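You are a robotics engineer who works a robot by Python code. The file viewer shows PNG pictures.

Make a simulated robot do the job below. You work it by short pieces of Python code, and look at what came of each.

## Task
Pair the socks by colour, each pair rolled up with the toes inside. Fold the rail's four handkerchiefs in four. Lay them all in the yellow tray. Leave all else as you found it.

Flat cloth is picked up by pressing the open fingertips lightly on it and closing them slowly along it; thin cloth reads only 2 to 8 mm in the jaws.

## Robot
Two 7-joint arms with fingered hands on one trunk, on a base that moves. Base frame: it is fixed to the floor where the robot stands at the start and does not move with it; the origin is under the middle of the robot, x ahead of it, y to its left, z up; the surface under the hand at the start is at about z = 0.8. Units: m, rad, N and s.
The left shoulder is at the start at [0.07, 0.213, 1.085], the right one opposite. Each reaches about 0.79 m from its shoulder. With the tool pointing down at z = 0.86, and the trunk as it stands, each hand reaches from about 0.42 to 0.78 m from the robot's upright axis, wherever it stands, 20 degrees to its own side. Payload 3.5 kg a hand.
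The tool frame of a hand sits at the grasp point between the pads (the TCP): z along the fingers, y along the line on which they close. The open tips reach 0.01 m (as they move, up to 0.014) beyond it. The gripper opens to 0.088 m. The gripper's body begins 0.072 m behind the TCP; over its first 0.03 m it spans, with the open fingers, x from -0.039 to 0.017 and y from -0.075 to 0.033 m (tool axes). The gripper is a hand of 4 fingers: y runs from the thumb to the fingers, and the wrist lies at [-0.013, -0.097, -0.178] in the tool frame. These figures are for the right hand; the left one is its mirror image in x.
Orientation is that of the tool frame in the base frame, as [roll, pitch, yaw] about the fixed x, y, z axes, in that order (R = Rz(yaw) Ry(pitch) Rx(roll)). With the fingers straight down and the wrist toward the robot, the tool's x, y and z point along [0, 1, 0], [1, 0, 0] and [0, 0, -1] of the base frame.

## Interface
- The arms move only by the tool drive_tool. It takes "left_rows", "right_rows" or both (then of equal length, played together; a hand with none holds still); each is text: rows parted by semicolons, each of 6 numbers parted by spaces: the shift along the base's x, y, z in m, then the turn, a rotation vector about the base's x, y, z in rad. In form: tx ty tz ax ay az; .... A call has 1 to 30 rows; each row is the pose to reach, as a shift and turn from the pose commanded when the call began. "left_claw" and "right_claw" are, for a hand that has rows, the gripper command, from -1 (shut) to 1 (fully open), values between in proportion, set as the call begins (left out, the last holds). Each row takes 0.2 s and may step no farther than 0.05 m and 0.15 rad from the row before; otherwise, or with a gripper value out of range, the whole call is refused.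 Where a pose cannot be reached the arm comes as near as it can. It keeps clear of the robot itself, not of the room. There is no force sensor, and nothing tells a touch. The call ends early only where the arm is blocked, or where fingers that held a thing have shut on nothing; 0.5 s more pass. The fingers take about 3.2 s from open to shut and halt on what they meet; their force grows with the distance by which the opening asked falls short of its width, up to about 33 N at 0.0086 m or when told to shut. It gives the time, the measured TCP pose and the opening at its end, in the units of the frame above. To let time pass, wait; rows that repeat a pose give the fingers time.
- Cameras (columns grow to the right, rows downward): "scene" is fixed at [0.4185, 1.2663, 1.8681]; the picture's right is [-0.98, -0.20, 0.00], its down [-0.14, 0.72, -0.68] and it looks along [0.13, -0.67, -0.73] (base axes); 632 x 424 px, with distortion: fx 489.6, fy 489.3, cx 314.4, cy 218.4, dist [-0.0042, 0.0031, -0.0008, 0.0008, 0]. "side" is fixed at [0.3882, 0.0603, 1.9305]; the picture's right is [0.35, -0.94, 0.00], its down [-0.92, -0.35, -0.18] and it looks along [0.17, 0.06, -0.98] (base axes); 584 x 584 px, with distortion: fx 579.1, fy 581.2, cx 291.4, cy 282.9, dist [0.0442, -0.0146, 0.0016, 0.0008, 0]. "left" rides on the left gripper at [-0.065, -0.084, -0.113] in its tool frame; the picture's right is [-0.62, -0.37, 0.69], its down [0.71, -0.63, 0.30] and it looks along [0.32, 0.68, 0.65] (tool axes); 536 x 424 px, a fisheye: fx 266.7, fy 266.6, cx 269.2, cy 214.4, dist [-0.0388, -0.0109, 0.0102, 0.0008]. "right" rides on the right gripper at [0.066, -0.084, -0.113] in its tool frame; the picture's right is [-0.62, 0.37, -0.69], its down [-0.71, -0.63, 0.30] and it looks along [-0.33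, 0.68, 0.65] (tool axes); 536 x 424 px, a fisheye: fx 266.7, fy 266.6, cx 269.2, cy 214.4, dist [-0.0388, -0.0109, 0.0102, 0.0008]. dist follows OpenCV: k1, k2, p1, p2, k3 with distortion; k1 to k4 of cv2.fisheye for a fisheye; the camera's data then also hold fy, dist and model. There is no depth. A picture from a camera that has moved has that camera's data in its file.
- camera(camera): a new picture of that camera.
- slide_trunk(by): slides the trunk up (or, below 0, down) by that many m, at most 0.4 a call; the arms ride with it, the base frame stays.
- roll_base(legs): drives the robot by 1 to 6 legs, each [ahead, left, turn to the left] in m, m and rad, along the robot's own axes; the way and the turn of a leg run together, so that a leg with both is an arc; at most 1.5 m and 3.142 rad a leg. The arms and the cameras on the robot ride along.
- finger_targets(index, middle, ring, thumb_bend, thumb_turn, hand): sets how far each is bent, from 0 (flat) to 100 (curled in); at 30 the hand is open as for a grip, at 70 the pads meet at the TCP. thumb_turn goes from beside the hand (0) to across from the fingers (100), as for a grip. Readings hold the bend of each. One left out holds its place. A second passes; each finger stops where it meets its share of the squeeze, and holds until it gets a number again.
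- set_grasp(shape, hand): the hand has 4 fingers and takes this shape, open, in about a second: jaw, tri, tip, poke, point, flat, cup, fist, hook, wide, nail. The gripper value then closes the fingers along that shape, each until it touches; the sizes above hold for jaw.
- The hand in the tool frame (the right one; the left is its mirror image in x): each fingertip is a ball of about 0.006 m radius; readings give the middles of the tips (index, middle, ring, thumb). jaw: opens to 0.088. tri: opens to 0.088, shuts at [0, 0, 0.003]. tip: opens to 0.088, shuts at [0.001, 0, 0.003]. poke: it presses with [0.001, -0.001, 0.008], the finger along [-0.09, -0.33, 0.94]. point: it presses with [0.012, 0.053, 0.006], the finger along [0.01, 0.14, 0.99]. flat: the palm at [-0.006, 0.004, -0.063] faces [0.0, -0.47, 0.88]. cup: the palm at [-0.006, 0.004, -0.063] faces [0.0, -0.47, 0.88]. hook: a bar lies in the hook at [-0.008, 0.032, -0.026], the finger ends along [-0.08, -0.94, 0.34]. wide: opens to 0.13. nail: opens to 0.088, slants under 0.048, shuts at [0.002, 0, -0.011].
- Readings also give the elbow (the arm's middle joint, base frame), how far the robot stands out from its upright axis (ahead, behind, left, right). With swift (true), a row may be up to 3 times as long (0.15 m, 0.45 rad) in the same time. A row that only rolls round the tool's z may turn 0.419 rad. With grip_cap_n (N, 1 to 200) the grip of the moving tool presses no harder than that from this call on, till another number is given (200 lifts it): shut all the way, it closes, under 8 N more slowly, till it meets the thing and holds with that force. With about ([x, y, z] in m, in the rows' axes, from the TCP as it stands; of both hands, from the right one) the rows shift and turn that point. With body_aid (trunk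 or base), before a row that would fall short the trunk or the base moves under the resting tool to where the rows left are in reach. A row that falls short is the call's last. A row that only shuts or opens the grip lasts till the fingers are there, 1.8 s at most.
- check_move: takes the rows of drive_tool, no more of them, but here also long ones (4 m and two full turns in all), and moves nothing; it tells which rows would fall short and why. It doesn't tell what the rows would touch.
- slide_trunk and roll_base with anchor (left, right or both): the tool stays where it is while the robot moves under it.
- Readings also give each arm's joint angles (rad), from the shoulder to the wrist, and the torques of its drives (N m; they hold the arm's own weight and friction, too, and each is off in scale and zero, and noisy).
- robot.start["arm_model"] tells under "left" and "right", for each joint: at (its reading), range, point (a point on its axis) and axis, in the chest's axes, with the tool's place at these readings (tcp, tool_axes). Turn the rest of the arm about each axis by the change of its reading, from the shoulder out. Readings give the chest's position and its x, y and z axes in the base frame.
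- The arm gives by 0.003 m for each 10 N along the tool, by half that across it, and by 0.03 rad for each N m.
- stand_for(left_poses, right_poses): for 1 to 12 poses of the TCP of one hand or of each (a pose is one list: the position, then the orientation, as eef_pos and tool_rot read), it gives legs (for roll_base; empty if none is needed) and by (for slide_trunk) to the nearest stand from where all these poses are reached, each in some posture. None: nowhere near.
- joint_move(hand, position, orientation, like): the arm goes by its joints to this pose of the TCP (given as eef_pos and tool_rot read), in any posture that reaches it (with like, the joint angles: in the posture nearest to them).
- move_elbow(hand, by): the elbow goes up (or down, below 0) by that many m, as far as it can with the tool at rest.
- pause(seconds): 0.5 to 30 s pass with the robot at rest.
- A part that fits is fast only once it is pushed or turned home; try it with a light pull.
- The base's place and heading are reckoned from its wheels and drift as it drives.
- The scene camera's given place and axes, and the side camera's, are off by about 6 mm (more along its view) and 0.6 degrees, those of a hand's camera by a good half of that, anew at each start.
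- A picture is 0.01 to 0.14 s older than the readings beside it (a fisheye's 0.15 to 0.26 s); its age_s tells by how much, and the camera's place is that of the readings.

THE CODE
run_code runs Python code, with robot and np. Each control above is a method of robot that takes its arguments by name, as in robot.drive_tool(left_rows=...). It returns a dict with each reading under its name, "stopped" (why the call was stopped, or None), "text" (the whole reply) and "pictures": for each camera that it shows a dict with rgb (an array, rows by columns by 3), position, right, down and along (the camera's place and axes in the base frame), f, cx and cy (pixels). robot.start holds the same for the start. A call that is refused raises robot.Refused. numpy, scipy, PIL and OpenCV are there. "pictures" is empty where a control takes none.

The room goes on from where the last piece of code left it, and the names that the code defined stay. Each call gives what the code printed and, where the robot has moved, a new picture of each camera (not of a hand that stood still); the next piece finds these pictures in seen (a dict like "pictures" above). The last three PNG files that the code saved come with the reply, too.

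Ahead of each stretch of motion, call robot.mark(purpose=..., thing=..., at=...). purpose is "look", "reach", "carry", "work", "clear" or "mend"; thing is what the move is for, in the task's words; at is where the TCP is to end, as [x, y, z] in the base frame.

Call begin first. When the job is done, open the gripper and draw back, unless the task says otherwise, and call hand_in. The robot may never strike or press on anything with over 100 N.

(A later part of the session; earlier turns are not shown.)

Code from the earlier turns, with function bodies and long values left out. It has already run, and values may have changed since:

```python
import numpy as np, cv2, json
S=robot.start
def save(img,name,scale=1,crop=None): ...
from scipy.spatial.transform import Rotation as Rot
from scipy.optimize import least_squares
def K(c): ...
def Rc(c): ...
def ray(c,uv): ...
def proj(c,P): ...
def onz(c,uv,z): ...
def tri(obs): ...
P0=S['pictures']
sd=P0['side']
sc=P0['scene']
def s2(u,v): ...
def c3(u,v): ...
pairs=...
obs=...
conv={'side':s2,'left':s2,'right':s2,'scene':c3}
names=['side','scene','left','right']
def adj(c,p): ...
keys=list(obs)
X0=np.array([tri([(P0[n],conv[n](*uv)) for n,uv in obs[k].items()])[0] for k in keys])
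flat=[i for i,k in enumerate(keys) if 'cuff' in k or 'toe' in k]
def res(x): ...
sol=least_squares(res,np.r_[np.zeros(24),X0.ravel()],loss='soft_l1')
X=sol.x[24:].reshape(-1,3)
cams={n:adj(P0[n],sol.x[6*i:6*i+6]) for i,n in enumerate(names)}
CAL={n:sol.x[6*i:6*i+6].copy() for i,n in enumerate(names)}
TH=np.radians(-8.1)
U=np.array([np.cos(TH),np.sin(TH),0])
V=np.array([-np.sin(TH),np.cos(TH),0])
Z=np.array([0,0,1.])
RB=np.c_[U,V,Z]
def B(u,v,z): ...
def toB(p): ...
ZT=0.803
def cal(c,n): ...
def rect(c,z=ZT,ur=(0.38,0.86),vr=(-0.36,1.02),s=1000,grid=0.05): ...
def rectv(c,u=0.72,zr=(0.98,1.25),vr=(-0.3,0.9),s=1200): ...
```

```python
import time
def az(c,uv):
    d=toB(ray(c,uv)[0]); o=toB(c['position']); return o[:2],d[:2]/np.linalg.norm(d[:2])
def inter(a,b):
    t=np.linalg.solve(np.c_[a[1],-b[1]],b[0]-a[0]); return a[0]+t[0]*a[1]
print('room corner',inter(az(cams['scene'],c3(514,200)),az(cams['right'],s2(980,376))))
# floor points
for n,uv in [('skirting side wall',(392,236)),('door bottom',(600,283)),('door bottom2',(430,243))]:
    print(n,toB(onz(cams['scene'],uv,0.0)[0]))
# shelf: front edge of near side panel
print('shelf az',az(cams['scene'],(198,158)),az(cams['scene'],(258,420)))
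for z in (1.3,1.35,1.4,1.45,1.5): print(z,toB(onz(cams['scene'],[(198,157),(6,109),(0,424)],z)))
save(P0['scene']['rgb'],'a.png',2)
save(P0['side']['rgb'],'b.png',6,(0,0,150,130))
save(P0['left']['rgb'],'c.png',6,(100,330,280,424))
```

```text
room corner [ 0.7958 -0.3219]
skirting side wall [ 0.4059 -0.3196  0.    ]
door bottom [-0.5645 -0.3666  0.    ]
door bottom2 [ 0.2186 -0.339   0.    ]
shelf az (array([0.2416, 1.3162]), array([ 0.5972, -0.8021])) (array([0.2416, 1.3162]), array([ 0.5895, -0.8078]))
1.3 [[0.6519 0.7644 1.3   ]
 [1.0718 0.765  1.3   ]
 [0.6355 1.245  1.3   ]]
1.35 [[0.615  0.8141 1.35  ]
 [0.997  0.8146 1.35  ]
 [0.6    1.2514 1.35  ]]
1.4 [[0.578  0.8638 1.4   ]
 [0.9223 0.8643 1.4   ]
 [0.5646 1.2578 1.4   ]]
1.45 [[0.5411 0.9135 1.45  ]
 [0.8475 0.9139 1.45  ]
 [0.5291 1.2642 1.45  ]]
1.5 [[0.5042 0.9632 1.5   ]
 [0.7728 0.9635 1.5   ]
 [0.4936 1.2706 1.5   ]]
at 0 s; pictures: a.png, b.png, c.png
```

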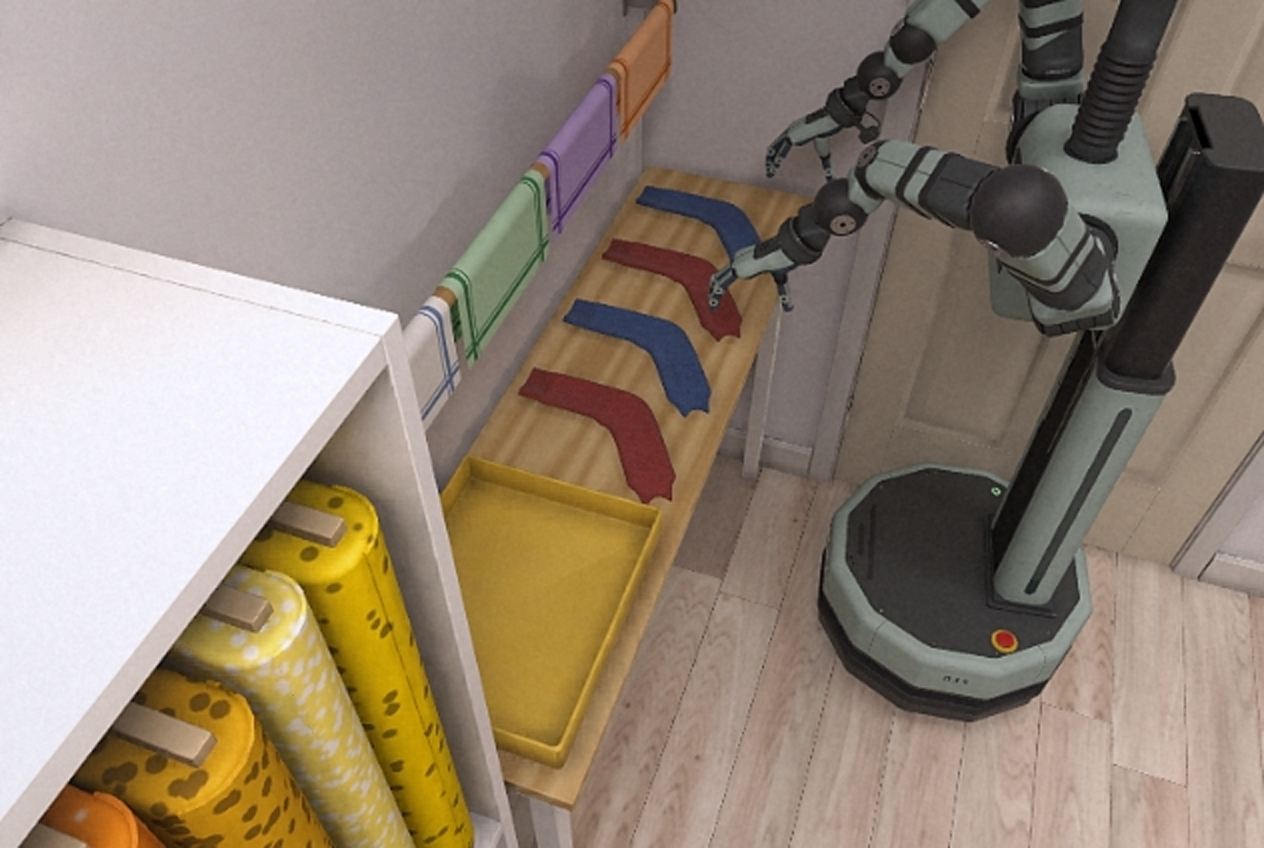

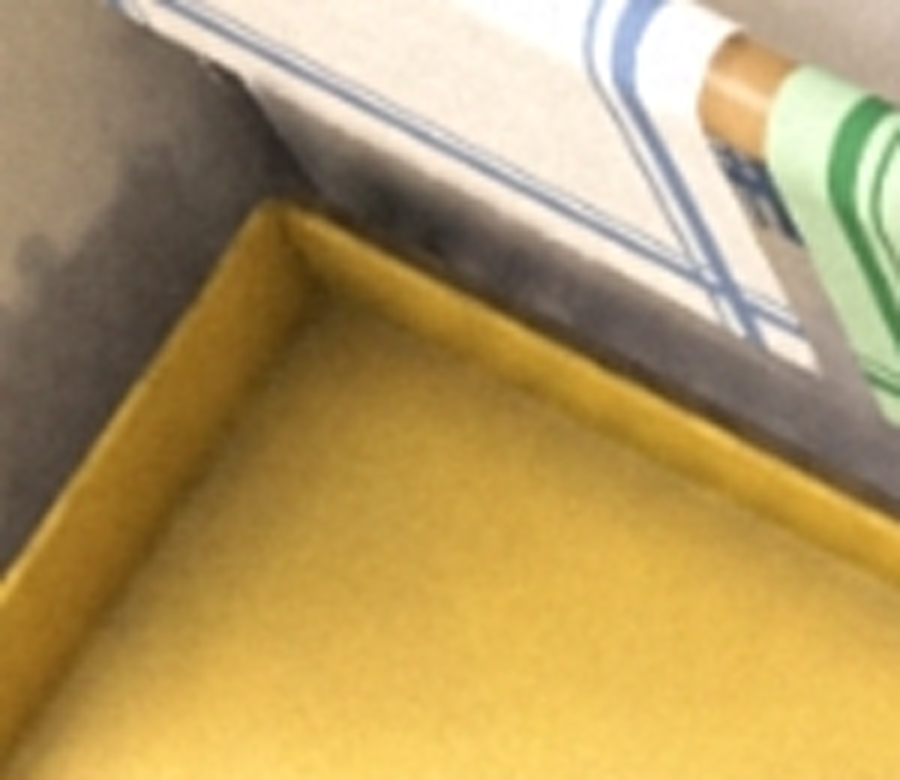

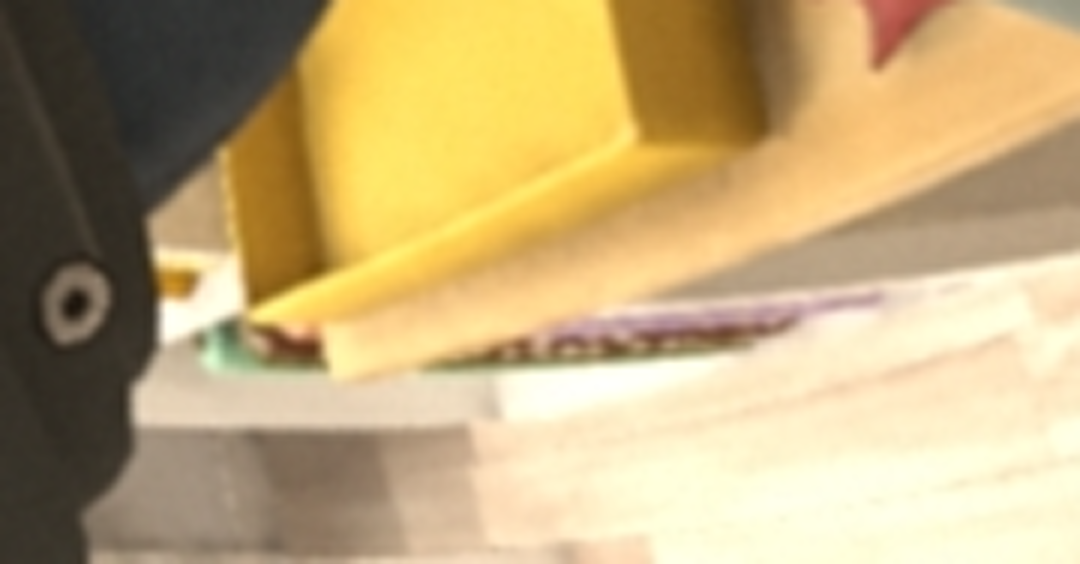

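```python
AM=S['arm_model']
def fk(h,q):
    m=AM[h]; R=np.eye(3); t=np.zeros(3); pts=[];axs=[]
    for i in range(7):
        p=R@np.array(m['point'][i])+t; a=R@np.array(m['axis'][i]); a/=np.linalg.norm(a)
        pts.append(p);axs.append(a)
        Ri=Rot.from_rotvec(a*(q[i]-m['at'][i])).as_matrix()
        R=Ri@R; t=Ri@(t-p)+p
    T=np.array(m['tool_axes']).T; u,s,vt=np.linalg.svd(T); T=u@vt
    return R@np.array(m['tcp'])+t,R@T,np.array(pts),np.array(axs)
for h in('left','right'):
    p,R,pts,axs=fk(h,S[h+'_joint angles']); print(h,p+S['chest position'],R); print(pts)
    print('pts in tool',(pts-p)@R,'axes in tool',axs@R)
    print('zero',fk(h,np.zeros(7))[0],fk(h,np.zeros(7))[1],fk(h,np.zeros(7))[2],fk(h,np.zeros(7))[3])
save(P0['right']['rgb'],'a.png',5,(40,50,280,290))
save(P0['left']['rgb'],'b.png',5,(290,20,500,300))
```

```text
left [0.4678 0.1912 0.9869] [[-0.0019  0.9999  0.0131]
 [ 1.      0.0019 -0.0005]
 [-0.0006  0.0131 -0.9999]]
[[0.0674 0.1449 0.0004]
 [0.0674 0.2124 0.0004]
 [0.0999 0.2659 0.0631]
 [0.2002 0.3749 0.2099]
 [0.3235 0.2034 0.1366]
 [0.366  0.2032 0.0781]
 [0.3997 0.2032 0.0346]]
pts in tool [[-0.045  -0.3966 -0.104 ]
 [ 0.0225 -0.3965 -0.104 ]
 [ 0.0759 -0.363  -0.1663]
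 [ 0.1846 -0.2606 -0.3118]
 [ 0.013  -0.1386 -0.2368]
 [ 0.0126 -0.0968 -0.1778]
 [ 0.0126 -0.0638 -0.1339]] axes in tool [[-1.     -0.0019  0.0009]
 [ 0.0012 -0.8812 -0.4727]
 [-0.6022 -0.378   0.7032]
 [ 0.5865  0.388   0.7109]
 [ 0.1563  0.8071 -0.5694]
 [-0.9877  0.1249 -0.0941]
 [-0.     -0.6018 -0.7986]]
zero [ 0.0396  0.2002 -0.789 ] [[ 0.0001  0.8001 -0.5999]
 [ 1.      0.0002  0.0004]
 [ 0.0005 -0.5999 -0.8001]] [[ 0.0674  0.1449  0.0004]
 [ 0.0674  0.2124  0.0005]
 [ 0.0676  0.2125 -0.0881]
 [ 0.0392  0.2126 -0.2947]
 [ 0.0686  0.2127 -0.5163]
 [ 0.0689  0.2127 -0.5886]
 [ 0.0689  0.2127 -0.6436]] [[ 0.     -1.     -0.0004]
 [ 1.     -0.      0.0024]
 [-0.0024 -0.0004  1.    ]
 [ 0.      1.      0.0004]
 [ 1.     -0.      0.0024]
 [ 0.     -1.     -0.0005]
 [-0.0024 -0.0005  1.    ]]
right [ 0.4268 -0.1875  0.9573] [[ 0.0053  1.      0.    ]
 [ 1.     -0.0053 -0.0074]
 [-0.0074  0.     -1.    ]]
[[ 0.0674 -0.1459  0.0003]
 [ 0.0674 -0.2134  0.0002]
 [ 0.084  -0.2192  0.087 ]
 [ 0.151  -0.2292  0.2843]
 [ 0.2892 -0.1978  0.1116]
 [ 0.3272 -0.1988  0.05  ]
 [ 0.3603 -0.1993  0.0061]]
pts in tool [[ 0.0393 -0.357  -0.1286]
 [-0.0282 -0.3566 -0.128 ]
 [-0.0346 -0.34   -0.2147]
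 [-0.0456 -0.2729 -0.4119]
 [-0.0122 -0.1349 -0.2394]
 [-0.0125 -0.0969 -0.1779]
 [-0.0125 -0.0638 -0.134 ]] axes in tool [[-1.      0.0053  0.0078]
 [ 0.0067  0.9821  0.1881]
 [-0.0727  0.188  -0.9795]
 [ 0.9882 -0.1193 -0.0963]
 [-0.0518 -0.8505  0.5235]
 [-0.9986  0.0415 -0.0313]
 [-0.0001  0.6018  0.7986]]
zero [ 0.0396 -0.2005 -0.7892] [[ 0.      0.8001 -0.5999]
 [ 1.      0.0002  0.0003]
 [ 0.0004 -0.5999 -0.8001]] [[ 0.0674 -0.1459  0.0003]
 [ 0.0674 -0.2134  0.0003]
 [ 0.0676 -0.2133 -0.0882]
 [ 0.0391 -0.2132 -0.2949]
 [ 0.0685 -0.2132 -0.5164]
 [ 0.0687 -0.2131 -0.5887]
 [ 0.0689 -0.2131 -0.6437]] [[ 0.     -1.     -0.0004]
 [-1.      0.     -0.0024]
 [ 0.0024  0.0003 -1.    ]
 [ 0.0001  1.      0.0003]
 [-1.      0.     -0.0025]
 [-0.     -1.     -0.0003]
 [ 0.0024  0.0003 -1.    ]]
at 0 s; pictures: a.png, b.png
```

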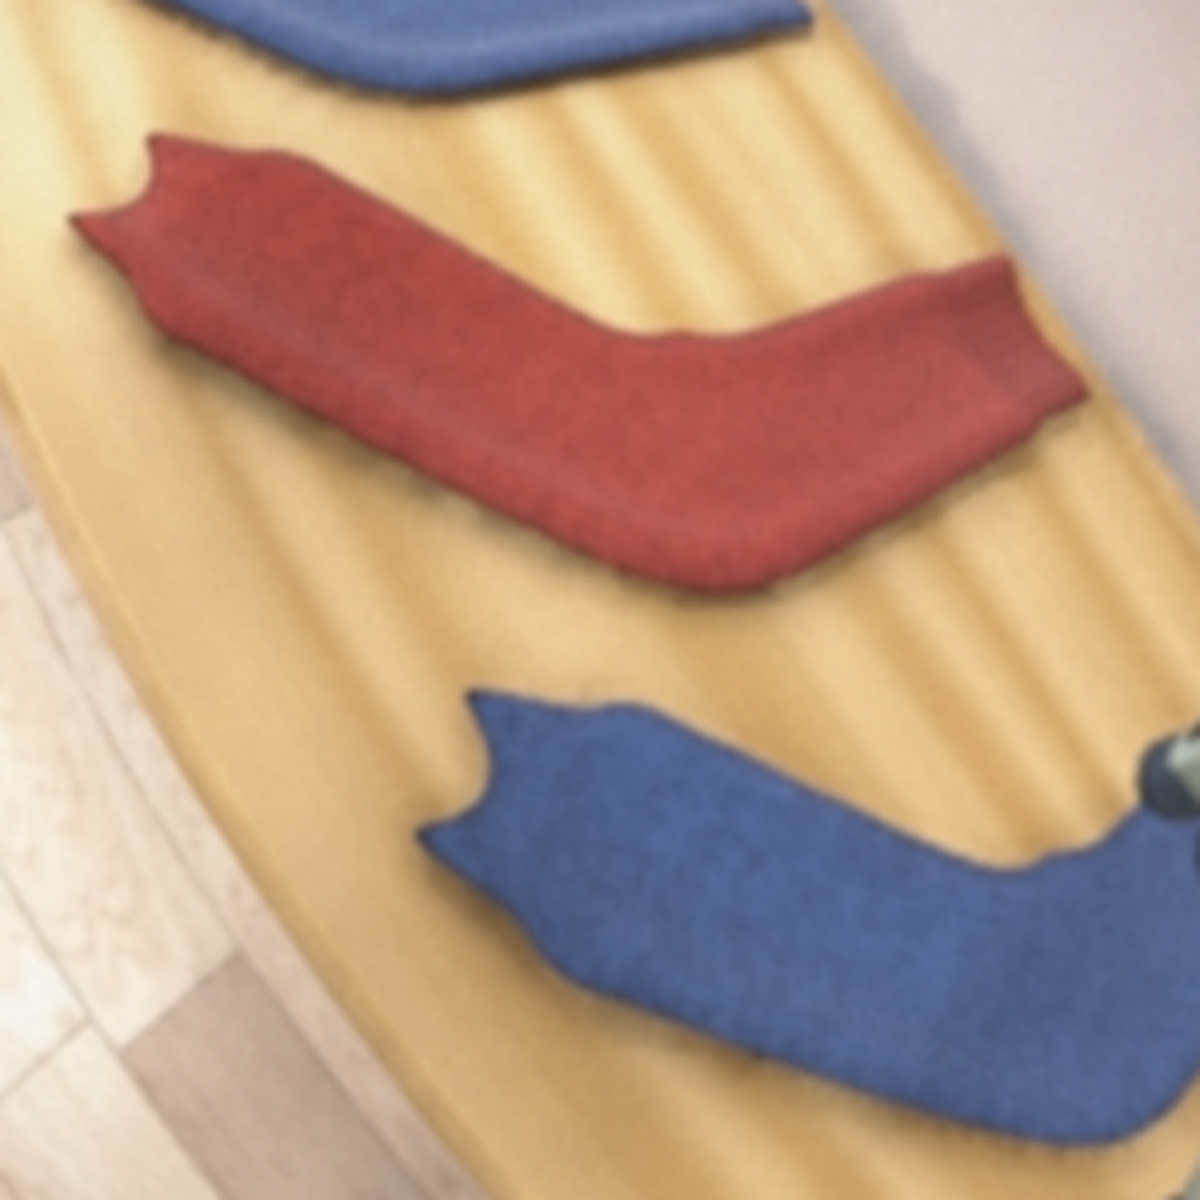

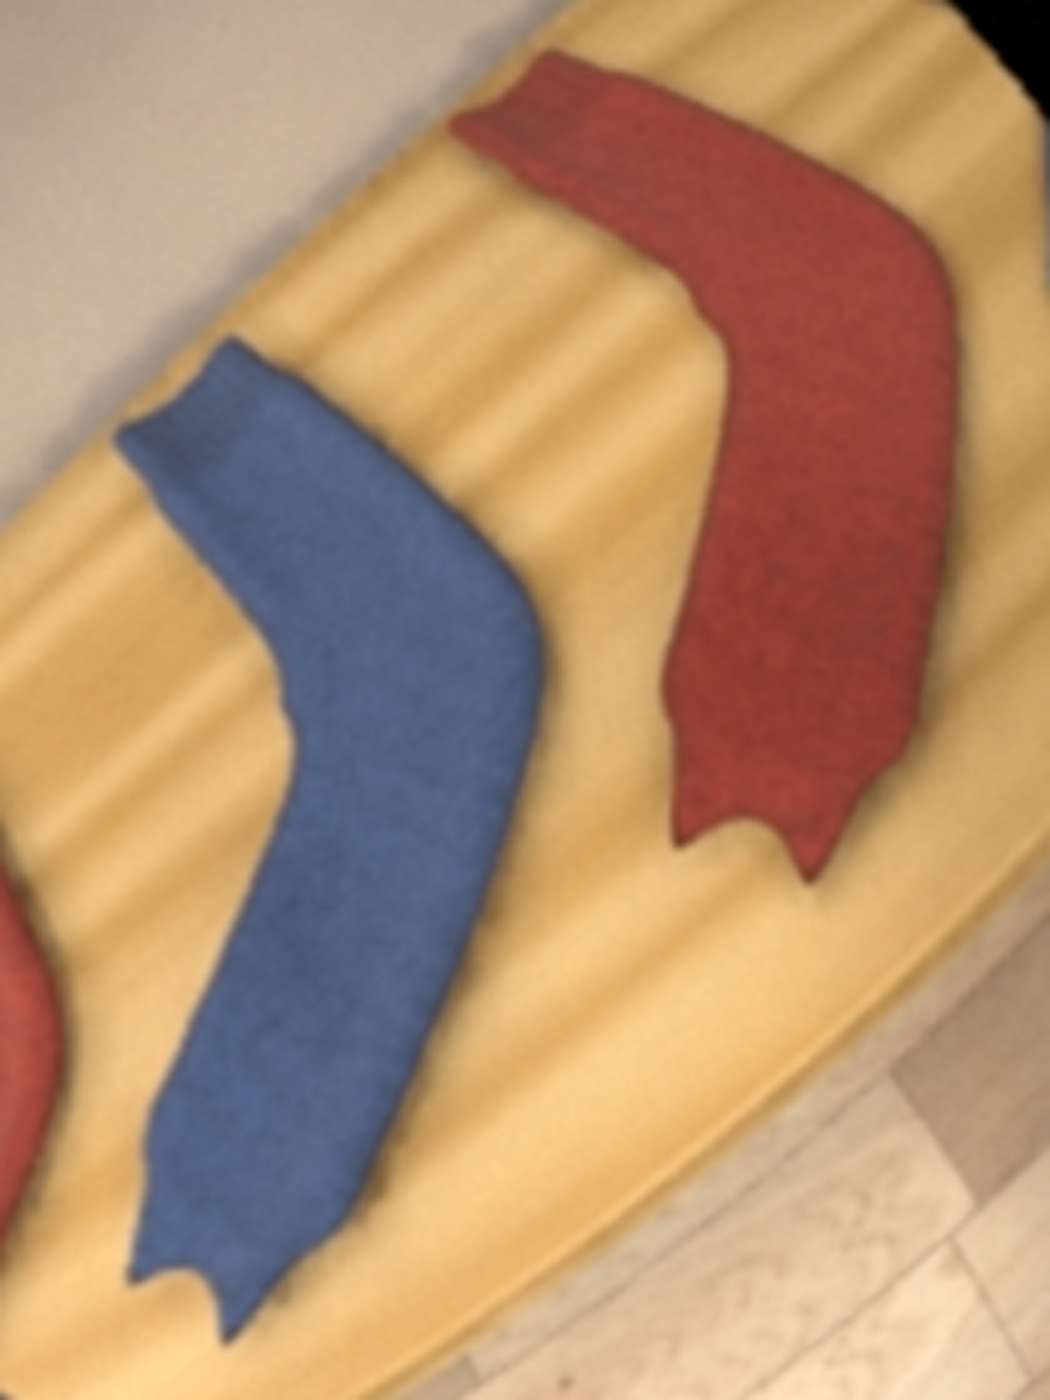

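```python
src='''
def rotm(rpy): return Rot.from_euler('xyz',rpy).as_matrix()
def rpy(R): return Rot.from_matrix(R).as_euler('xyz')
R0=np.array([[0,1,0],[1,0,0],[0,0,-1.]])
def ori(head=0,pitch=0,roll=0):
    # bench frame: heading of tool y (deg, + left), pitch about the hand's left axis (+ = fingers point back), roll about heading
    return RB@Rot.from_euler('ZXY',[head,roll,pitch],degrees=True).as_matrix()@R0
def ik(h,p,R,q0,chest,Rch,w=0.02):
    lo,hi=np.array(AM[h]['range']).T
    pt=Rch.T@(p-chest);Rt=Rch.T@R;q=np.array(q0,float).copy()
    for it in range(80):
        pp,RR,pts,axs=fk(h,q)
        e=np.r_[pt-pp,0.3*Rot.from_matrix(Rt@RR.T).as_rotvec()]
        if np.linalg.norm(e)<2e-4:break
        J=np.vstack([np.cross(axs,pp-pts).T,0.3*axs.T])
        free=np.ones(7,bool)
        for k in range(3):
            Jf=J*free; dq=Jf.T@np.linalg.solve(Jf@Jf.T+w*w*np.eye(6),e)
            bad=((q>=hi-0.031)&(dq>0))|((q<=lo+0.031)&(dq<0))
            if not bad.any():break
            free&=~bad
        n=np.abs(dq).max(); dq*=min(1,0.3/max(n,1e-9)); q=np.clip(q+dq,lo+.03,hi-.03)
    return q,np.linalg.norm(e),toB(pts@Rch.T+chest)
'''
exec(src)
def stand(u,v,z,head=0):
    return B(u,v,z),RB@Rot.from_euler('z',head,degrees=True).as_matrix()
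def chain(h,poses,st,q0=None,n=4,show=True):
    q=np.array(q0 if q0 is not None else S[h+'_joint angles']);out=[]
    p0,Ra,_,_=fk(h,q);p0=st[1]@p0+st[0];Ra=st[1]@Ra
    for (p,R) in poses:
        rv=Rot.from_matrix(R@Ra.T).as_rotvec();em=0
        for t in np.arange(1,n+1)/n:
            q,e,pts=ik(h,p0+(p-p0)*t,Rot.from_rotvec(rv*t).as_matrix()@Ra,q,*st);em=max(em,e)
        p0,Ra=p,R;out.append((q,em,pts))
        if show:print(h,np.round(toB(p),3),'err %.4f'%em,np.round(q,2),'elbow',np.round(pts[3],2),'wrist',np.round(pts[5],2))
    return out
for zc in (1.085,1.2):
    st=stand(0.02,0.10,zc);print(zc)
    chain('right',[(B(.725,-.195,.815),ori()),(B(.725,.165,.815),ori())],st)
    chain('left',[(B(.5,-.06,.815),ori(-57)),(B(.5,.30,.815),ori(-57))]+[(B(.52,.27,.83),ori(-57,t)) for t in(-45,0,45,70,90)],st)
```

```text
1.085
right [ 0.725 -0.195  0.815] err 0.0000 [ 1.85  0.21  0.04  0.89 -0.04 -0.32 -0.21] elbow [ 0.37 -0.18  1.14] wrist [ 0.63 -0.21  0.99]
right [0.725 0.165 0.815] err 0.0530 [ 1.71 -0.37  0.42  0.62  0.56 -0.34 -0.07] elbow [0.36 0.01 1.07] wrist [0.61 0.11 0.98]
left [ 0.5   -0.06   0.815] err 0.0000 [ 1.92 -0.16  0.91  1.45  0.38  0.01 -0.81] elbow [0.36 0.24 1.17] wrist [0.46 0.03 0.99]
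left [0.5   0.3   0.815] err 0.0000 [ 2.2   0.78  0.42  1.9   0.15 -0.2  -1.48] elbow [0.28 0.51 1.19] wrist [0.46 0.39 0.99]
left [0.52 0.27 0.83] err 0.0001 [ 1.65  1.05  0.61  1.76 -0.7  -0.33 -1.74] elbow [0.25 0.56 1.07] wrist [0.42 0.44 0.89]
left [0.52 0.27 0.83] err 0.0002 [ 2.17  0.7   0.51  1.85  0.18 -0.21 -1.4 ] elbow [0.3  0.49 1.2 ] wrist [0.48 0.36 1.01]
left [0.52 0.27 0.83] err 0.0002 [ 2.08 -0.    0.43  1.35  0.67 -0.76 -1.23] elbow [0.36 0.3  1.21] wrist [0.56 0.23 1.02]
left [0.52 0.27 0.83] err 0.0155 [ 1.81 -0.37  0.08  0.88  0.97 -1.22 -1.49] elbow [0.36 0.2  1.12] wrist [0.59 0.18 0.99]
left [0.52 0.27 0.83] err 0.0847 [ 1.73 -0.37  0.19  0.9   1.44 -1.01 -1.81] elbow [0.36 0.2  1.1 ] wrist [0.56 0.18 0.96]
1.2
right [ 0.725 -0.195  0.815] err 0.0001 [ 1.43  0.2   0.09  0.46 -0.08 -0.35 -0.18] elbow [ 0.37 -0.17  1.13] wrist [ 0.63 -0.21  0.99]
right [0.725 0.165 0.815] err 0.0548 [ 1.24 -0.37 -0.82  0.06 -0.29 -0.53  1.04] elbow [ 0.34 -0.02  1.08] wrist [0.6 0.1 1. ]
left [ 0.5   -0.06   0.815] err 0.0001 [ 1.62 -0.24  0.76  1.24  0.26  0.09 -0.93] elbow [0.37 0.22 1.19] wrist [0.46 0.03 0.99]
left [0.5   0.3   0.815] err 0.0000 [ 1.85  0.62  0.31  1.7  -0.18 -0.09 -1.5 ] elbow [0.33 0.48 1.24] wrist [0.46 0.39 0.99]
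left [0.52 0.27 0.83] err 0.0000 [ 1.22  0.8   0.66  1.32 -1.03 -0.35 -1.63] elbow [0.28 0.51 1.1 ] wrist [0.42 0.44 0.89]
left [0.52 0.27 0.83] err 0.0000 [ 1.86  0.55  0.38  1.67 -0.12 -0.1  -1.43] elbow [0.34 0.46 1.25] wrist [0.48 0.36 1.01]
left [0.52 0.27 0.83] err 0.0000 [ 1.8  -0.07  0.31  1.2   0.49 -0.65 -1.14] elbow [0.38 0.28 1.24] wrist [0.56 0.23 1.02]
left [0.52 0.27 0.83] err 0.0002 [ 1.25 -0.37 -0.4   0.24  0.62 -1.5  -1.2 ] elbow [0.34 0.22 1.09] wrist [0.6  0.16 0.98]
left [0.52 0.27 0.83] err 0.0510 [ 1.13 -0.3  -0.69  0.08 -0.   -1.81 -0.62] elbow [0.35 0.22 1.09] wrist [0.6  0.17 0.94]
at 0 s; pictures: none, as the robot has not moved
```

```python
for zc in (1.085,1.2,1.26):
    st=stand(0.14,0.12,zc);print(zc)
    chain('right',[(B(.725,-.195,.815),ori()),(B(.725,.165,.815),ori())],st)
    chain('left',[(B(.5,-.06,.815),ori(-57)),(B(.5,.30,.815),ori(-57))]+[(B(.52,.27,.83),ori(-57,t)) for t in(-45,0,45,70,90)],st)
```

```text
1.085
right [ 0.725 -0.195  0.815] err 0.0002 [ 2.2   0.33 -0.06  1.63 -0.06  0.07 -0.34] elbow [ 0.45 -0.19  1.23] wrist [ 0.63 -0.21  0.99]
right [0.725 0.165 0.815] err 0.0001 [ 2.05 -0.37  0.51  1.31  0.56 -0.07  0.23] elbow [0.46 0.03 1.19] wrist [0.63 0.15 0.99]
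left [ 0.5   -0.06   0.815] err 0.0000 [ 2.03 -0.26  1.02  1.81  0.51  0.28 -0.51] elbow [0.46 0.23 1.2 ] wrist [0.46 0.03 0.99]
left [0.5   0.3   0.815] err 0.0000 [ 2.37  1.    0.32  2.38  0.27  0.11 -1.54] elbow [0.34 0.58 1.19] wrist [0.46 0.39 0.99]
left [0.52 0.27 0.83] err 0.0002 [ 1.78  1.28  0.34  2.21 -0.65 -0.24 -2.11] elbow [0.31 0.61 1.08] wrist [0.42 0.44 0.89]
left [0.52 0.27 0.83] err 0.0000 [ 2.34  0.84  0.4   2.34  0.22  0.12 -1.38] elbow [0.37 0.54 1.21] wrist [0.48 0.36 1.01]
left [0.52 0.27 0.83] err 0.0002 [ 2.27  0.1   0.58  1.94  0.65 -0.47 -0.93] elbow [0.45 0.35 1.26] wrist [0.56 0.23 1.02]
left [0.52 0.27 0.83] err 0.0001 [ 2.11 -0.29  0.45  1.58  0.85 -0.9  -1.04] elbow [0.46 0.24 1.21] wrist [0.6  0.16 0.98]
left [0.52 0.27 0.83] err 0.0323 [ 1.85 -0.37  0.46  1.29  1.44 -0.96 -1.47] elbow [0.47 0.21 1.14] wrist [0.61 0.15 0.94]
1.2
right [ 0.725 -0.195  0.815] err 0.0000 [ 1.85  0.33 -0.01  1.43 -0.13  0.2  -0.33] elbow [ 0.48 -0.19  1.25] wrist [ 0.63 -0.21  0.99]
right [0.725 0.165 0.815] err 0.0001 [ 1.67 -0.37  0.49  1.05  0.6   0.09  0.1 ] elbow [0.48 0.03 1.2 ] wrist [0.63 0.15 0.99]
left [ 0.5   -0.06   0.815] err 0.0000 [ 1.69 -0.33  0.82  1.62  0.38  0.43 -0.7 ] elbow [0.48 0.22 1.21] wrist [0.46 0.03 0.99]
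left [0.5   0.3   0.815] err 0.0000 [ 1.94  0.62  0.07  2.15 -0.38  0.26 -1.66] elbow [0.44 0.5  1.26] wrist [0.46 0.39 0.99]
left [0.52 0.27 0.83] err 0.0000 [ 1.27  0.88  0.37  1.77 -1.18 -0.22 -2.01] elbow [0.39 0.55 1.12] wrist [0.42 0.44 0.89]
left [0.52 0.27 0.83] err 0.0000 [ 1.96  0.57  0.19  2.14 -0.27  0.27 -1.54] elbow [0.45 0.49 1.27] wrist [0.48 0.36 1.01]
left [0.52 0.27 0.83] err 0.0001 [ 1.99 -0.08  0.35  1.8   0.4  -0.3  -0.86] elbow [0.49 0.3  1.3 ] wrist [0.56 0.23 1.02]
left [0.52 0.27 0.83] err 0.0001 [ 1.78 -0.37  0.27  1.37  0.7  -0.81 -0.95] elbow [0.48 0.22 1.23] wrist [0.6  0.16 0.98]
left [0.52 0.27 0.83] err 0.0422 [ 1.49 -0.37  0.39  0.98  1.44 -0.8  -1.49] elbow [0.48 0.22 1.15] wrist [0.6  0.16 0.95]
1.26
right [ 0.725 -0.195  0.815] err 0.0001 [ 1.64  0.32  0.02  1.25 -0.16  0.22 -0.31] elbow [ 0.49 -0.18  1.25] wrist [ 0.63 -0.21  0.99]
right [0.725 0.165 0.815] err 0.0001 [ 1.42 -0.37  0.5   0.79  0.6   0.13 -0.06] elbow [0.47 0.03 1.2 ] wrist [0.63 0.15 0.99]
left [ 0.5   -0.06   0.815] err 0.0001 [ 1.51 -0.37  0.7   1.46  0.28  0.45 -0.8 ] elbow [0.47 0.21 1.22] wrist [0.46 0.03 0.99]
left [0.5   0.3   0.815] err 0.0000 [ 1.71  0.42 -0.03  1.96 -0.64  0.31 -1.6 ] elbow [0.48 0.45 1.27] wrist [0.46 0.39 0.99]
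left [0.52 0.27 0.83] err 0.0000 [ 1.06  0.66  0.3   1.42 -1.43 -0.11 -1.83] elbow [0.4  0.51 1.12] wrist [0.42 0.44 0.89]
left [0.52 0.27 0.83] err 0.0000 [ 1.76  0.37  0.06  1.97 -0.53  0.32 -1.5 ] elbow [0.48 0.44 1.28] wrist [0.48 0.36 1.01]
left [0.52 0.27 0.83] err 0.0002 [ 1.83 -0.2   0.19  1.67  0.24 -0.26 -0.8 ] elbow [0.49 0.27 1.31] wrist [0.56 0.23 1.02]
left [0.52 0.27 0.83] err 0.0001 [ 1.54 -0.37  0.23  1.13  0.8  -0.77 -1.04] elbow [0.48 0.22 1.23] wrist [0.6  0.16 0.98]
left [0.52 0.27 0.83] err 0.0545 [ 1.3  -0.37  0.36  0.77  1.44 -0.72 -1.53] elbow [0.46 0.22 1.16] wrist [0.59 0.16 0.96]
at 0 s; pictures: none, as the robot has not moved
```

```python
LAST=S
def brief(r):
    global LAST
    LAST=r
    print('t',r['clock'],'stopped',r['stopped'])
    for h in('left','right'):
        R=rotm(r[h+'_tool_rot']); a=Rot.from_matrix(RB.T@R@R0.T).as_euler('ZXY',degrees=True)
        print(' ',h,'uvz',toB(r[h+'_eef_pos']),'head/pitch/roll',np.round(a[[0,2,1]],1),'w',r[h+'_gripper_width'],'q',np.round(r[h+'_joint angles'],2),'elb',np.round(toB(r[h+'_elbow']),2))
def leg_to(u,v,head=0):
    x,y,a=LAST['robot x, y, heading']; p=B(u,v,0)[:2]-[x,y]; phi=TH+np.radians(head)-a
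    d=np.array([[np.cos(a),np.sin(a)],[-np.sin(a),np.cos(a)]])@p
    if abs(phi)>1e-4:
        s_,c_=np.sin(phi)/phi,(1-np.cos(phi))/phi; d=np.linalg.solve([[s_,-c_],[c_,s_]],d)
    return [float(d[0]),float(d[1]),float(phi)]
robot.mark(purpose='reach',thing='blue sock',at=B(.57,-.07,.955).tolist())
r=robot.roll_base(legs=[leg_to(.14,.12)]);brief(r)
r=robot.slide_trunk(by=0.09,anchor='both');brief(r);print(r['text'])
```

```text
t 2.0 stopped None
  left uvz [0.6096 0.3146 0.9829] head/pitch/roll [ 0.3 -0.3  0. ] w 0.0877 q [ 2.66  0.65  0.74  2.21  0.93  0.03 -0.16] elb [0.34 0.5  1.29]
  right uvz [ 0.5697 -0.0644  0.9545] head/pitch/roll [-0.   0.5 -0.6] w 0.0877 q [2.95 0.06 0.13 2.4  0.15 0.09 0.05] elb [ 0.3  -0.11  1.37]
t 4.0 stopped None
  left uvz [0.6076 0.3144 0.9835] head/pitch/roll [ 0.2 -0.4  0. ] w 0.0877 q [ 2.44  0.63  0.66  2.26  0.83  0.32 -0.14] elb [0.39 0.49 1.35]
  right uvz [ 0.5685 -0.0647  0.9543] head/pitch/roll [ 0.1  0.3 -0.7] w 0.0877 q [2.62 0.04 0.12 2.41 0.15 0.43 0.07] elb [ 0.38 -0.1   1.41]
clock: 4.0
left_eef_pos: [0.6458, 0.2257, 0.9835]
left_tool_rot: [3.134, 0.0, 1.433]
left_gripper_width: 0.0877
left_shape: jaw
left_bend: [30.0, 30.0, 30.0, 30.0, 97.0]
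left_fingertips: [[-0.0054, 0.049, 0.0014], [0.0088, 0.0492, 0.0027], [0.0229, 0.0503, 0.0003], [-0.0008, -0.0502, 0.0014]]
left_joint angles: [2.436, 0.627, 0.663, 2.264, 0.827, 0.319, -0.14]
left_joint torques: [10.54, -2.52, 5.34, -1.96, -0.07, 0.46, -0.03]
left_elbow: [0.452, 0.4329, 1.3479]
right_eef_pos: [0.5537, -0.1442, 0.9543]
right_tool_rot: [-3.136, 0.012, 1.431]
right_gripper_width: 0.0877
right_shape: jaw
right_bend: [30.0, 30.0, 30.0, 30.0, 97.0]
right_fingertips: [[0.0052, 0.0489, 0.0015], [-0.0089, 0.0497, 0.0036], [-0.0227, 0.0503, -0.0007], [-0.0005, -0.0499, 0.0015]]
right_joint angles: [2.618, 0.037, 0.12, 2.414, 0.15, 0.431, 0.072]
right_joint torques: [9.33, 0.42, -0.05, -1.69, 0.13, 0.35, 0.08]
right_elbow: [0.364, -0.152, 1.4141]
trunk travel left (down, up): [-0.739, 0.101]
robot x, y, heading: [0.1548, 0.0985, -0.138]
stands out: [0.53, 0.26, 0.45, 0.27]
chest position: [0.1574, 0.1001, 1.1729]
chest axes: [[0.9905, -0.1377, -0.0026], [0.1377, 0.9905, -0.0005], [0.0027, 0.0001, 1.0]]
at 4 s; pictures: scene, right, left, side
```

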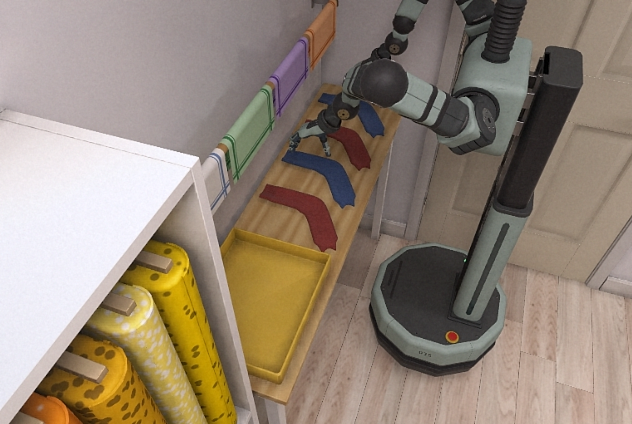

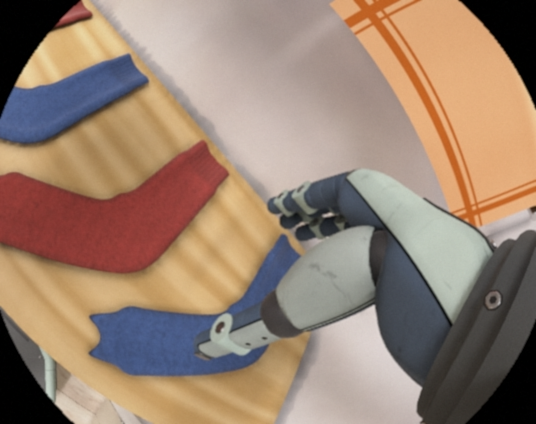

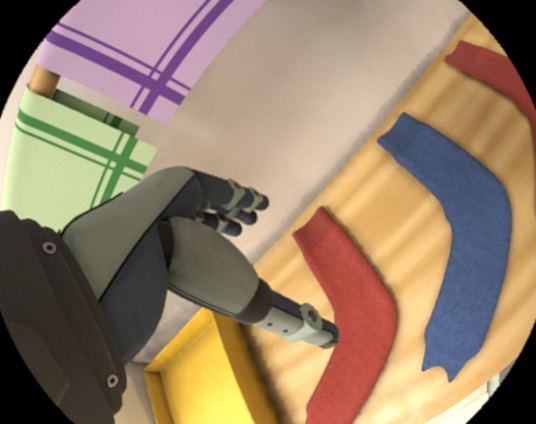

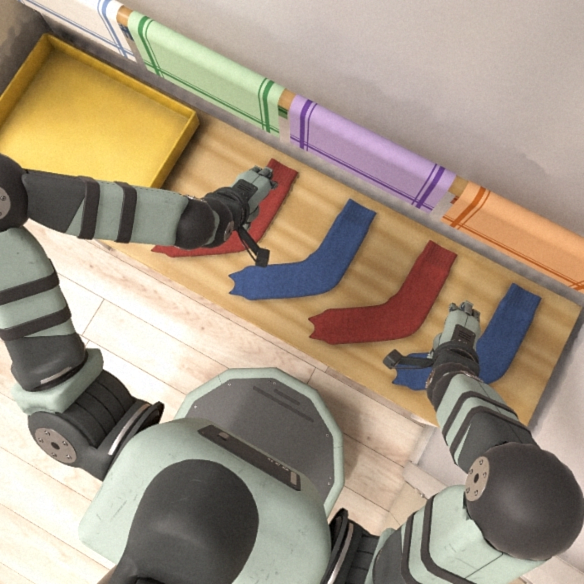

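```python
P1={k:v for k,v in seen.items()}
HC={}
for n in('left','right'):
    Rr=Rc(P0[n]); HC[n]=np.r_[Rr@CAL[n][:3],Rr@CAL[n][3:]]
def cal(c,n):
    if n in('side','scene'): return adj(c,CAL[n])
    Rr=Rc(c); return adj(c,np.r_[Rr.T@HC[n][:3],Rr.T@HC[n][3:]])
def dots(c,P,scale=2,col=(0,255,0)):
    im=cv2.resize(c['rgb'],None,fx=scale,fy=scale,interpolation=cv2.INTER_CUBIC)
    for q in proj(c,P): 
        if np.all(np.abs(q)<3000): cv2.circle(im,tuple(int(round(x)) for x in (q+.5)*scale-.5),2,col,-1)
    return im
def tips(r,h): return np.array(r[h+'_eef_pos'])+np.array(r[h+'_fingertips'])@rotm(r[h+'_tool_rot']).T
save(dots(cal(P1['left'],'left'),np.vstack([X,tips(LAST,'left')]),2.5),'a.png')
save(dots(cal(P1['right'],'right'),np.vstack([X,tips(LAST,'right')]),2.5),'b.png')
save(dots(cal(P1['side'],'side'),np.vstack([X,tips(LAST,'right'),tips(LAST,'left')]),3)[350:1200,500:1700],'c.png')
```

```text
at 4 s; pictures: a.png, b.png, c.png
```

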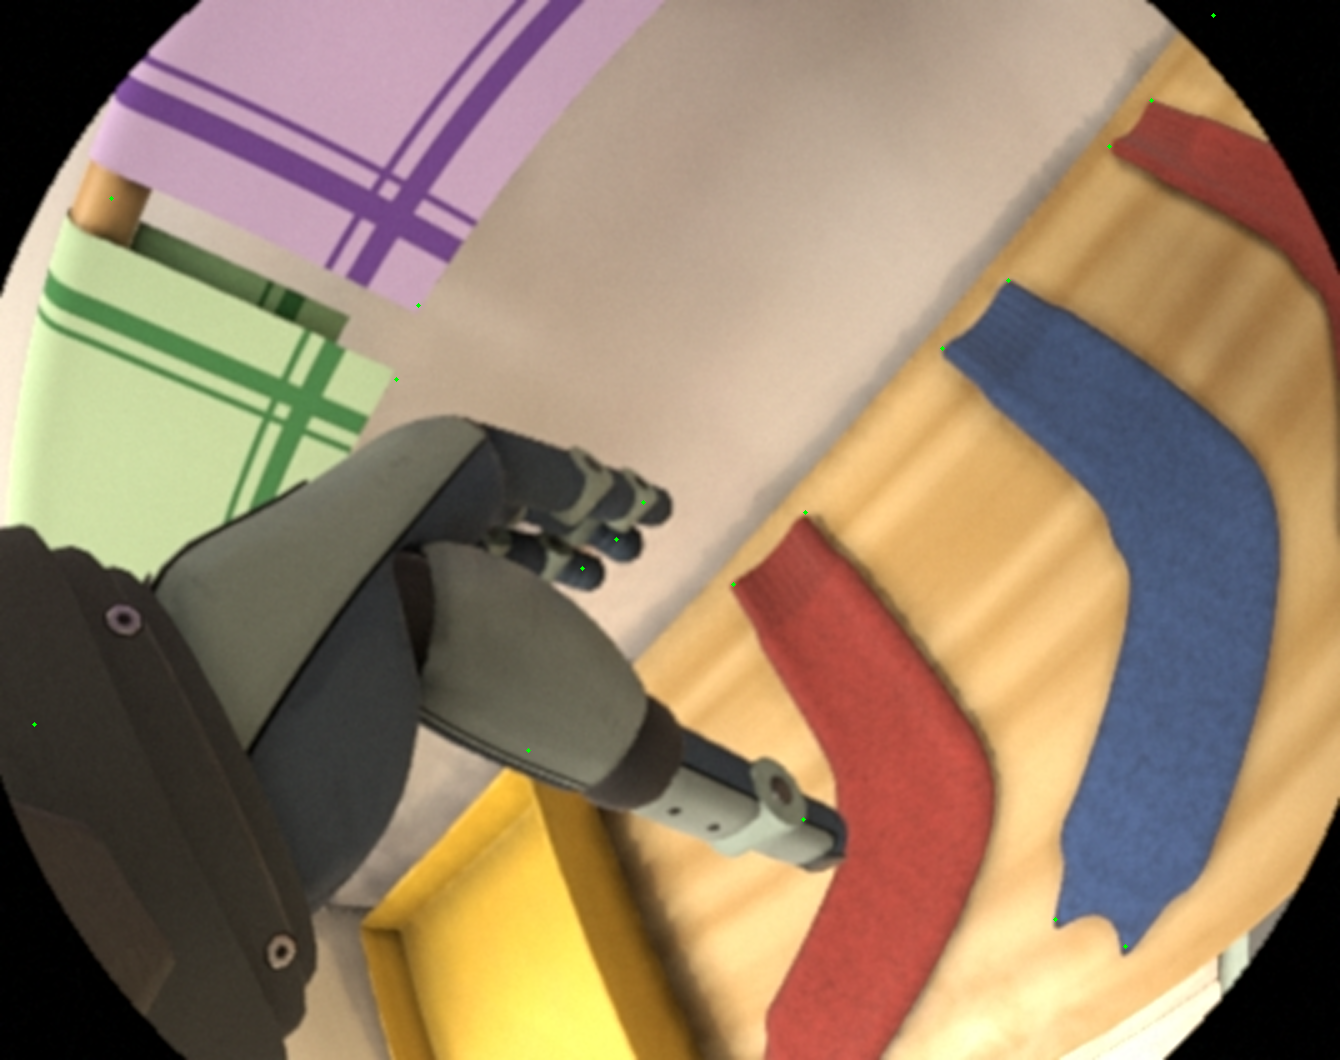

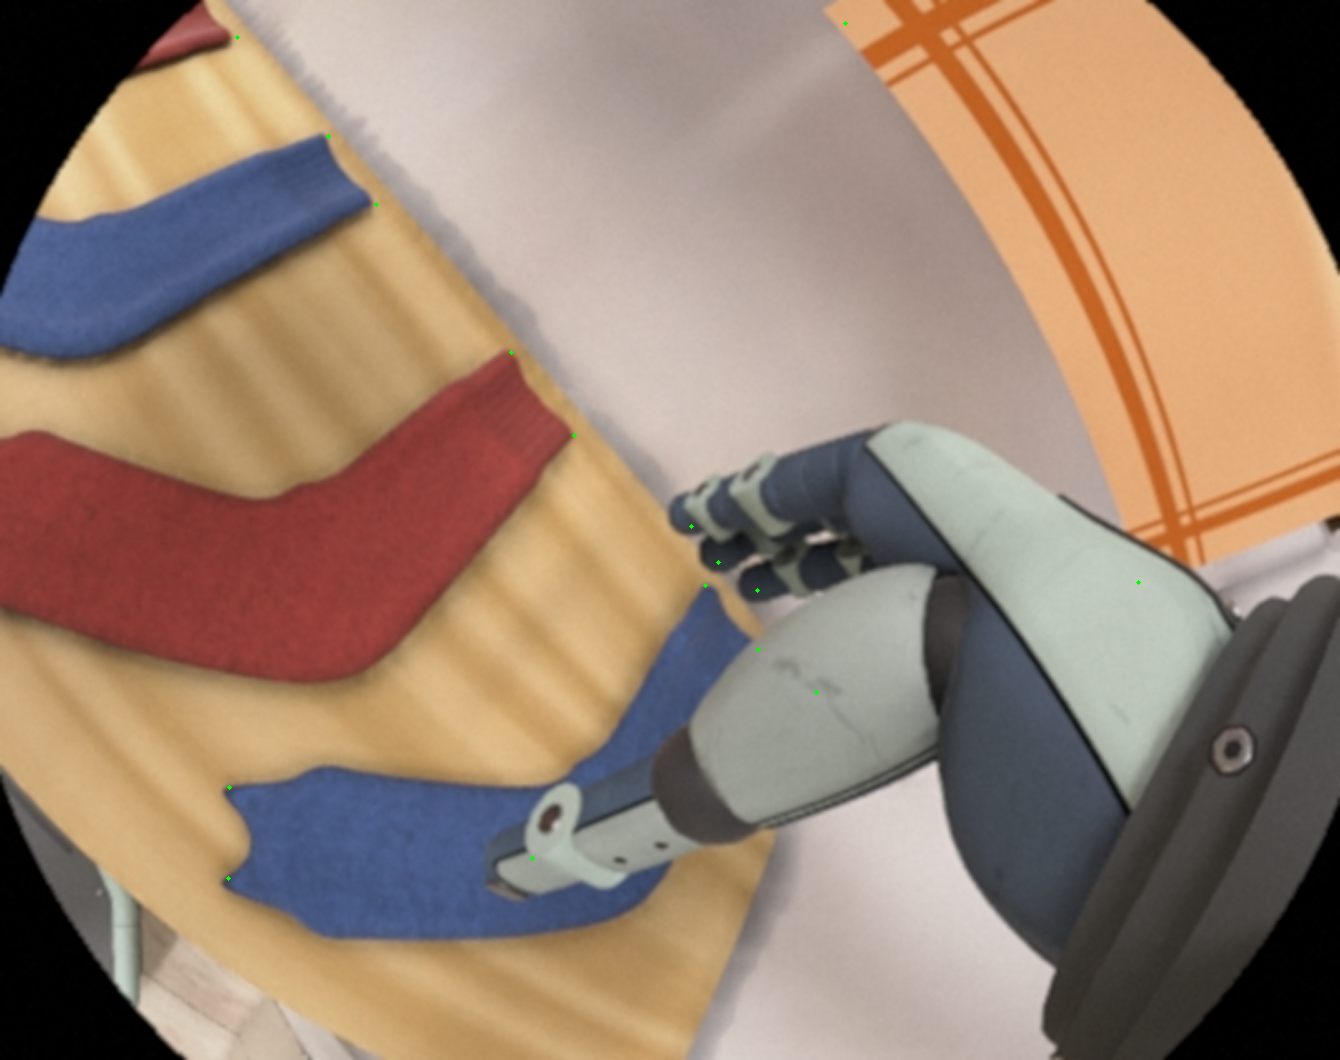

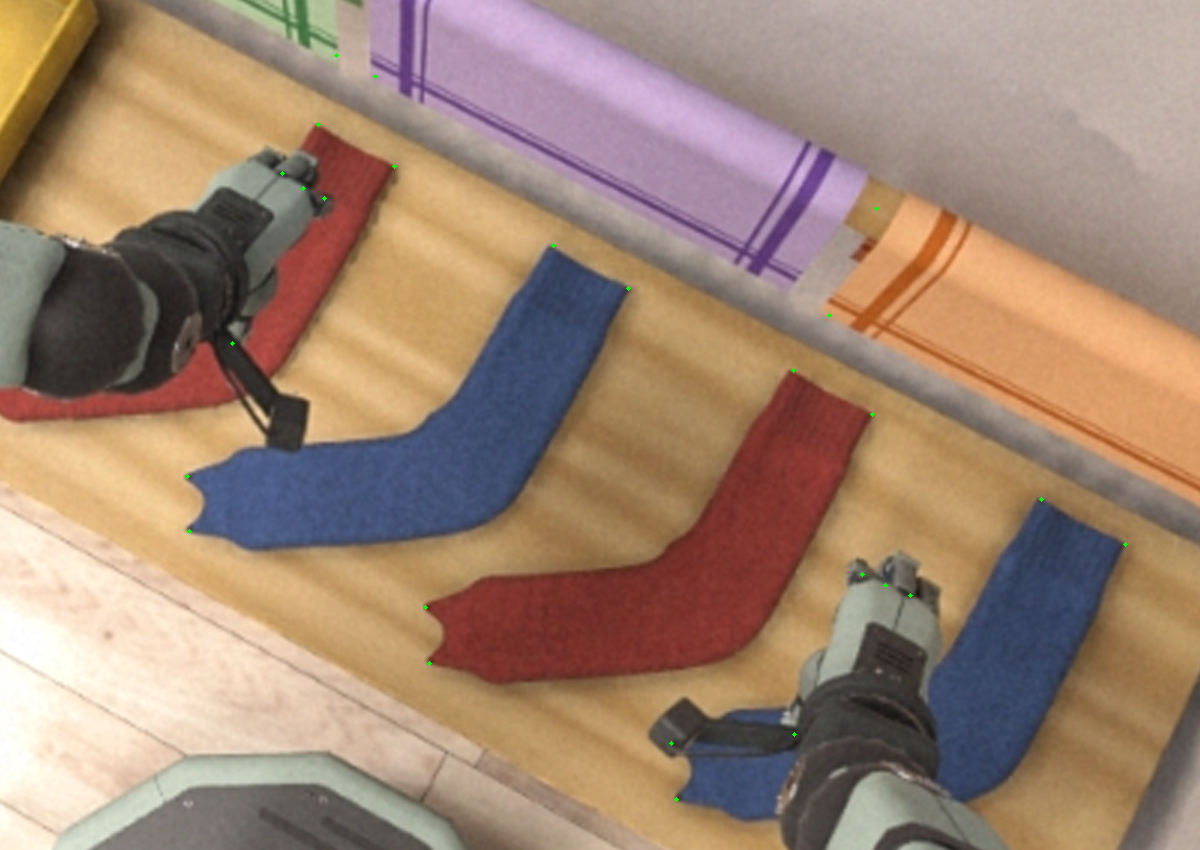

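```python
src2='''
from scipy.interpolate import PchipInterpolator
from scipy.spatial.transform import Slerp
CMD={}
def sync(h=None):
    for k in ([h] if h else ['left','right']): CMD[k]=(np.array(LAST[k+'_eef_pos'],float),rotm(LAST[k+'_tool_rot']))
def W(u,v,z,head=0,pitch=0,roll=0): return (B(u,v,z),ori(head,pitch,roll))
def curve(wps):
    P=np.array([w[0] for w in wps]); Rs=Rot.from_matrix([w[1] for w in wps])
    d=np.maximum(np.linalg.norm(np.diff(P,axis=0),axis=1),0.2*(Rs[1:]*Rs[:-1].inv()).magnitude())+1e-5
    return P,Rs,d
def plan(paths,v=0.035,w=0.12,n=None,ease=0.6):
    cs={h:curve([CMD[h]]+list(p)) for h,p in paths.items()}
    same=len(set(len(p) for p in paths.values()))==1
    dd=np.max([c[2] for c in cs.values()],axis=0) if same else None
    fs={}
    for h,(P,Rs,d) in cs.items():
        t=np.r_[0,np.cumsum(dd if same else d)];t/=t[-1]; fs[h]=(PchipInterpolator(t,P),Slerp(t,Rs))
    for N in range(n or 1,400):
        x=np.arange(N+1)/N; s=np.clip((1-ease)*x+ease*(3*x*x-2*x**3),0,1); out={};ok=True
        for h,(f,g) in fs.items():
            P=f(s);Rs=g(s)
            if np.linalg.norm(np.diff(P,axis=0),axis=1).max()>v or (Rs[1:]*Rs[:-1].inv()).magnitude().max()>w: ok=False
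            out[h]=list(zip(P[1:],Rs.as_matrix()[1:]))
        if ok: return out
def rows(h,poses):
    p0,Ra=CMD[h]
    return '; '.join(' '.join('%.5f'%x for x in np.r_[p-p0,Rot.from_matrix(R@Ra.T).as_rotvec()]) for p,R in poses)
def claw(w): return float(np.clip(w/0.0877*2-1,-1,1))
def play(tr,lw=None,rw=None,cap=None,quiet=False,**kw):
    global LAST
    N=len(next(iter(tr.values()))); k=int(np.ceil(N/30)); cuts=np.linspace(0,N,k+1).round().astype(int)
    for a,b in zip(cuts[:-1],cuts[1:]):
        args={h+'_rows':rows(h,p[a:b]) for h,p in tr.items()}
        if a==0:
            if lw is not None: args['left_claw']=claw(lw)
            if rw is not None: args['right_claw']=claw(rw)
            if cap is not None: args['grip_cap_n']=cap
        r=robot.drive_tool(**args,**kw); LAST=r
        for h,p in tr.items(): CMD[h]=p[b-1]
        if r['stopped']:
            print('STOPPED',r['stopped']); print(r['text'][:600]); brief(r); sync(); raise RuntimeError('stopped')
    if not quiet:
        brief(r)
        for h in tr: print('  lag',h,np.round(toB(np.array(r[h+'_eef_pos'])-CMD[h][0])*1000,1),'mm',np.round(np.degrees(toB(Rot.from_matrix(rotm(r[h+'_tool_rot'])@CMD[h][1].T).as_rotvec())),1),'tips',np.round(np.array(r[h+'_fingertips'])[:,1:].ravel()*1000,1),'bend',r[h+'_bend'])
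    return r
def go(left=None,right=None,lw=None,rw=None,cap=None,quiet=False,**kw):
    paths={h:p for h,p in(('left',left),('right',right)) if p is not None}
    return play(plan(paths,**kw),lw,rw,cap,quiet)
def chk(left=None,right=None):
    args={}
    for h,p in(('left',left),('right',right)):
        if p is not None: args[h+'_rows']=rows(h,p)
    t=robot.check_move(**args)['text']; print(t[:900]); return t
'''
exec(src2); sync()
def hd(a): return np.array([np.cos(np.radians(a)),np.sin(np.radians(a))])
im=rect(cal(P0['side'],'side'),z=0.807,ur=(0.42,0.8),vr=(-0.3,0.2),s=2500,grid=.025);save(im,'a.png')
chk(left=[W(.5075,-.073,.85,-57),W(.5075,-.073,.815,-57),W(.518,.27,.83,-57)],right=[W(.72,-.195,.85),W(.72,-.195,.815),W(.70,.165,.83)])
```

```text
every row is in reach
left fingertips at the last pose, as now bent (base frame): [[0.567, 0.147, 0.829], [0.58, 0.152, 0.828], [0.592, 0.158, 0.831], [0.529, 0.239, 0.83]]
right fingertips at the last pose, as now bent (base frame): [[0.764, 0.062, 0.829], [0.763, 0.048, 0.828], [0.761, 0.034, 0.831], [0.666, 0.071, 0.83]]
at 4 s; pictures: scene, side, a.png
```

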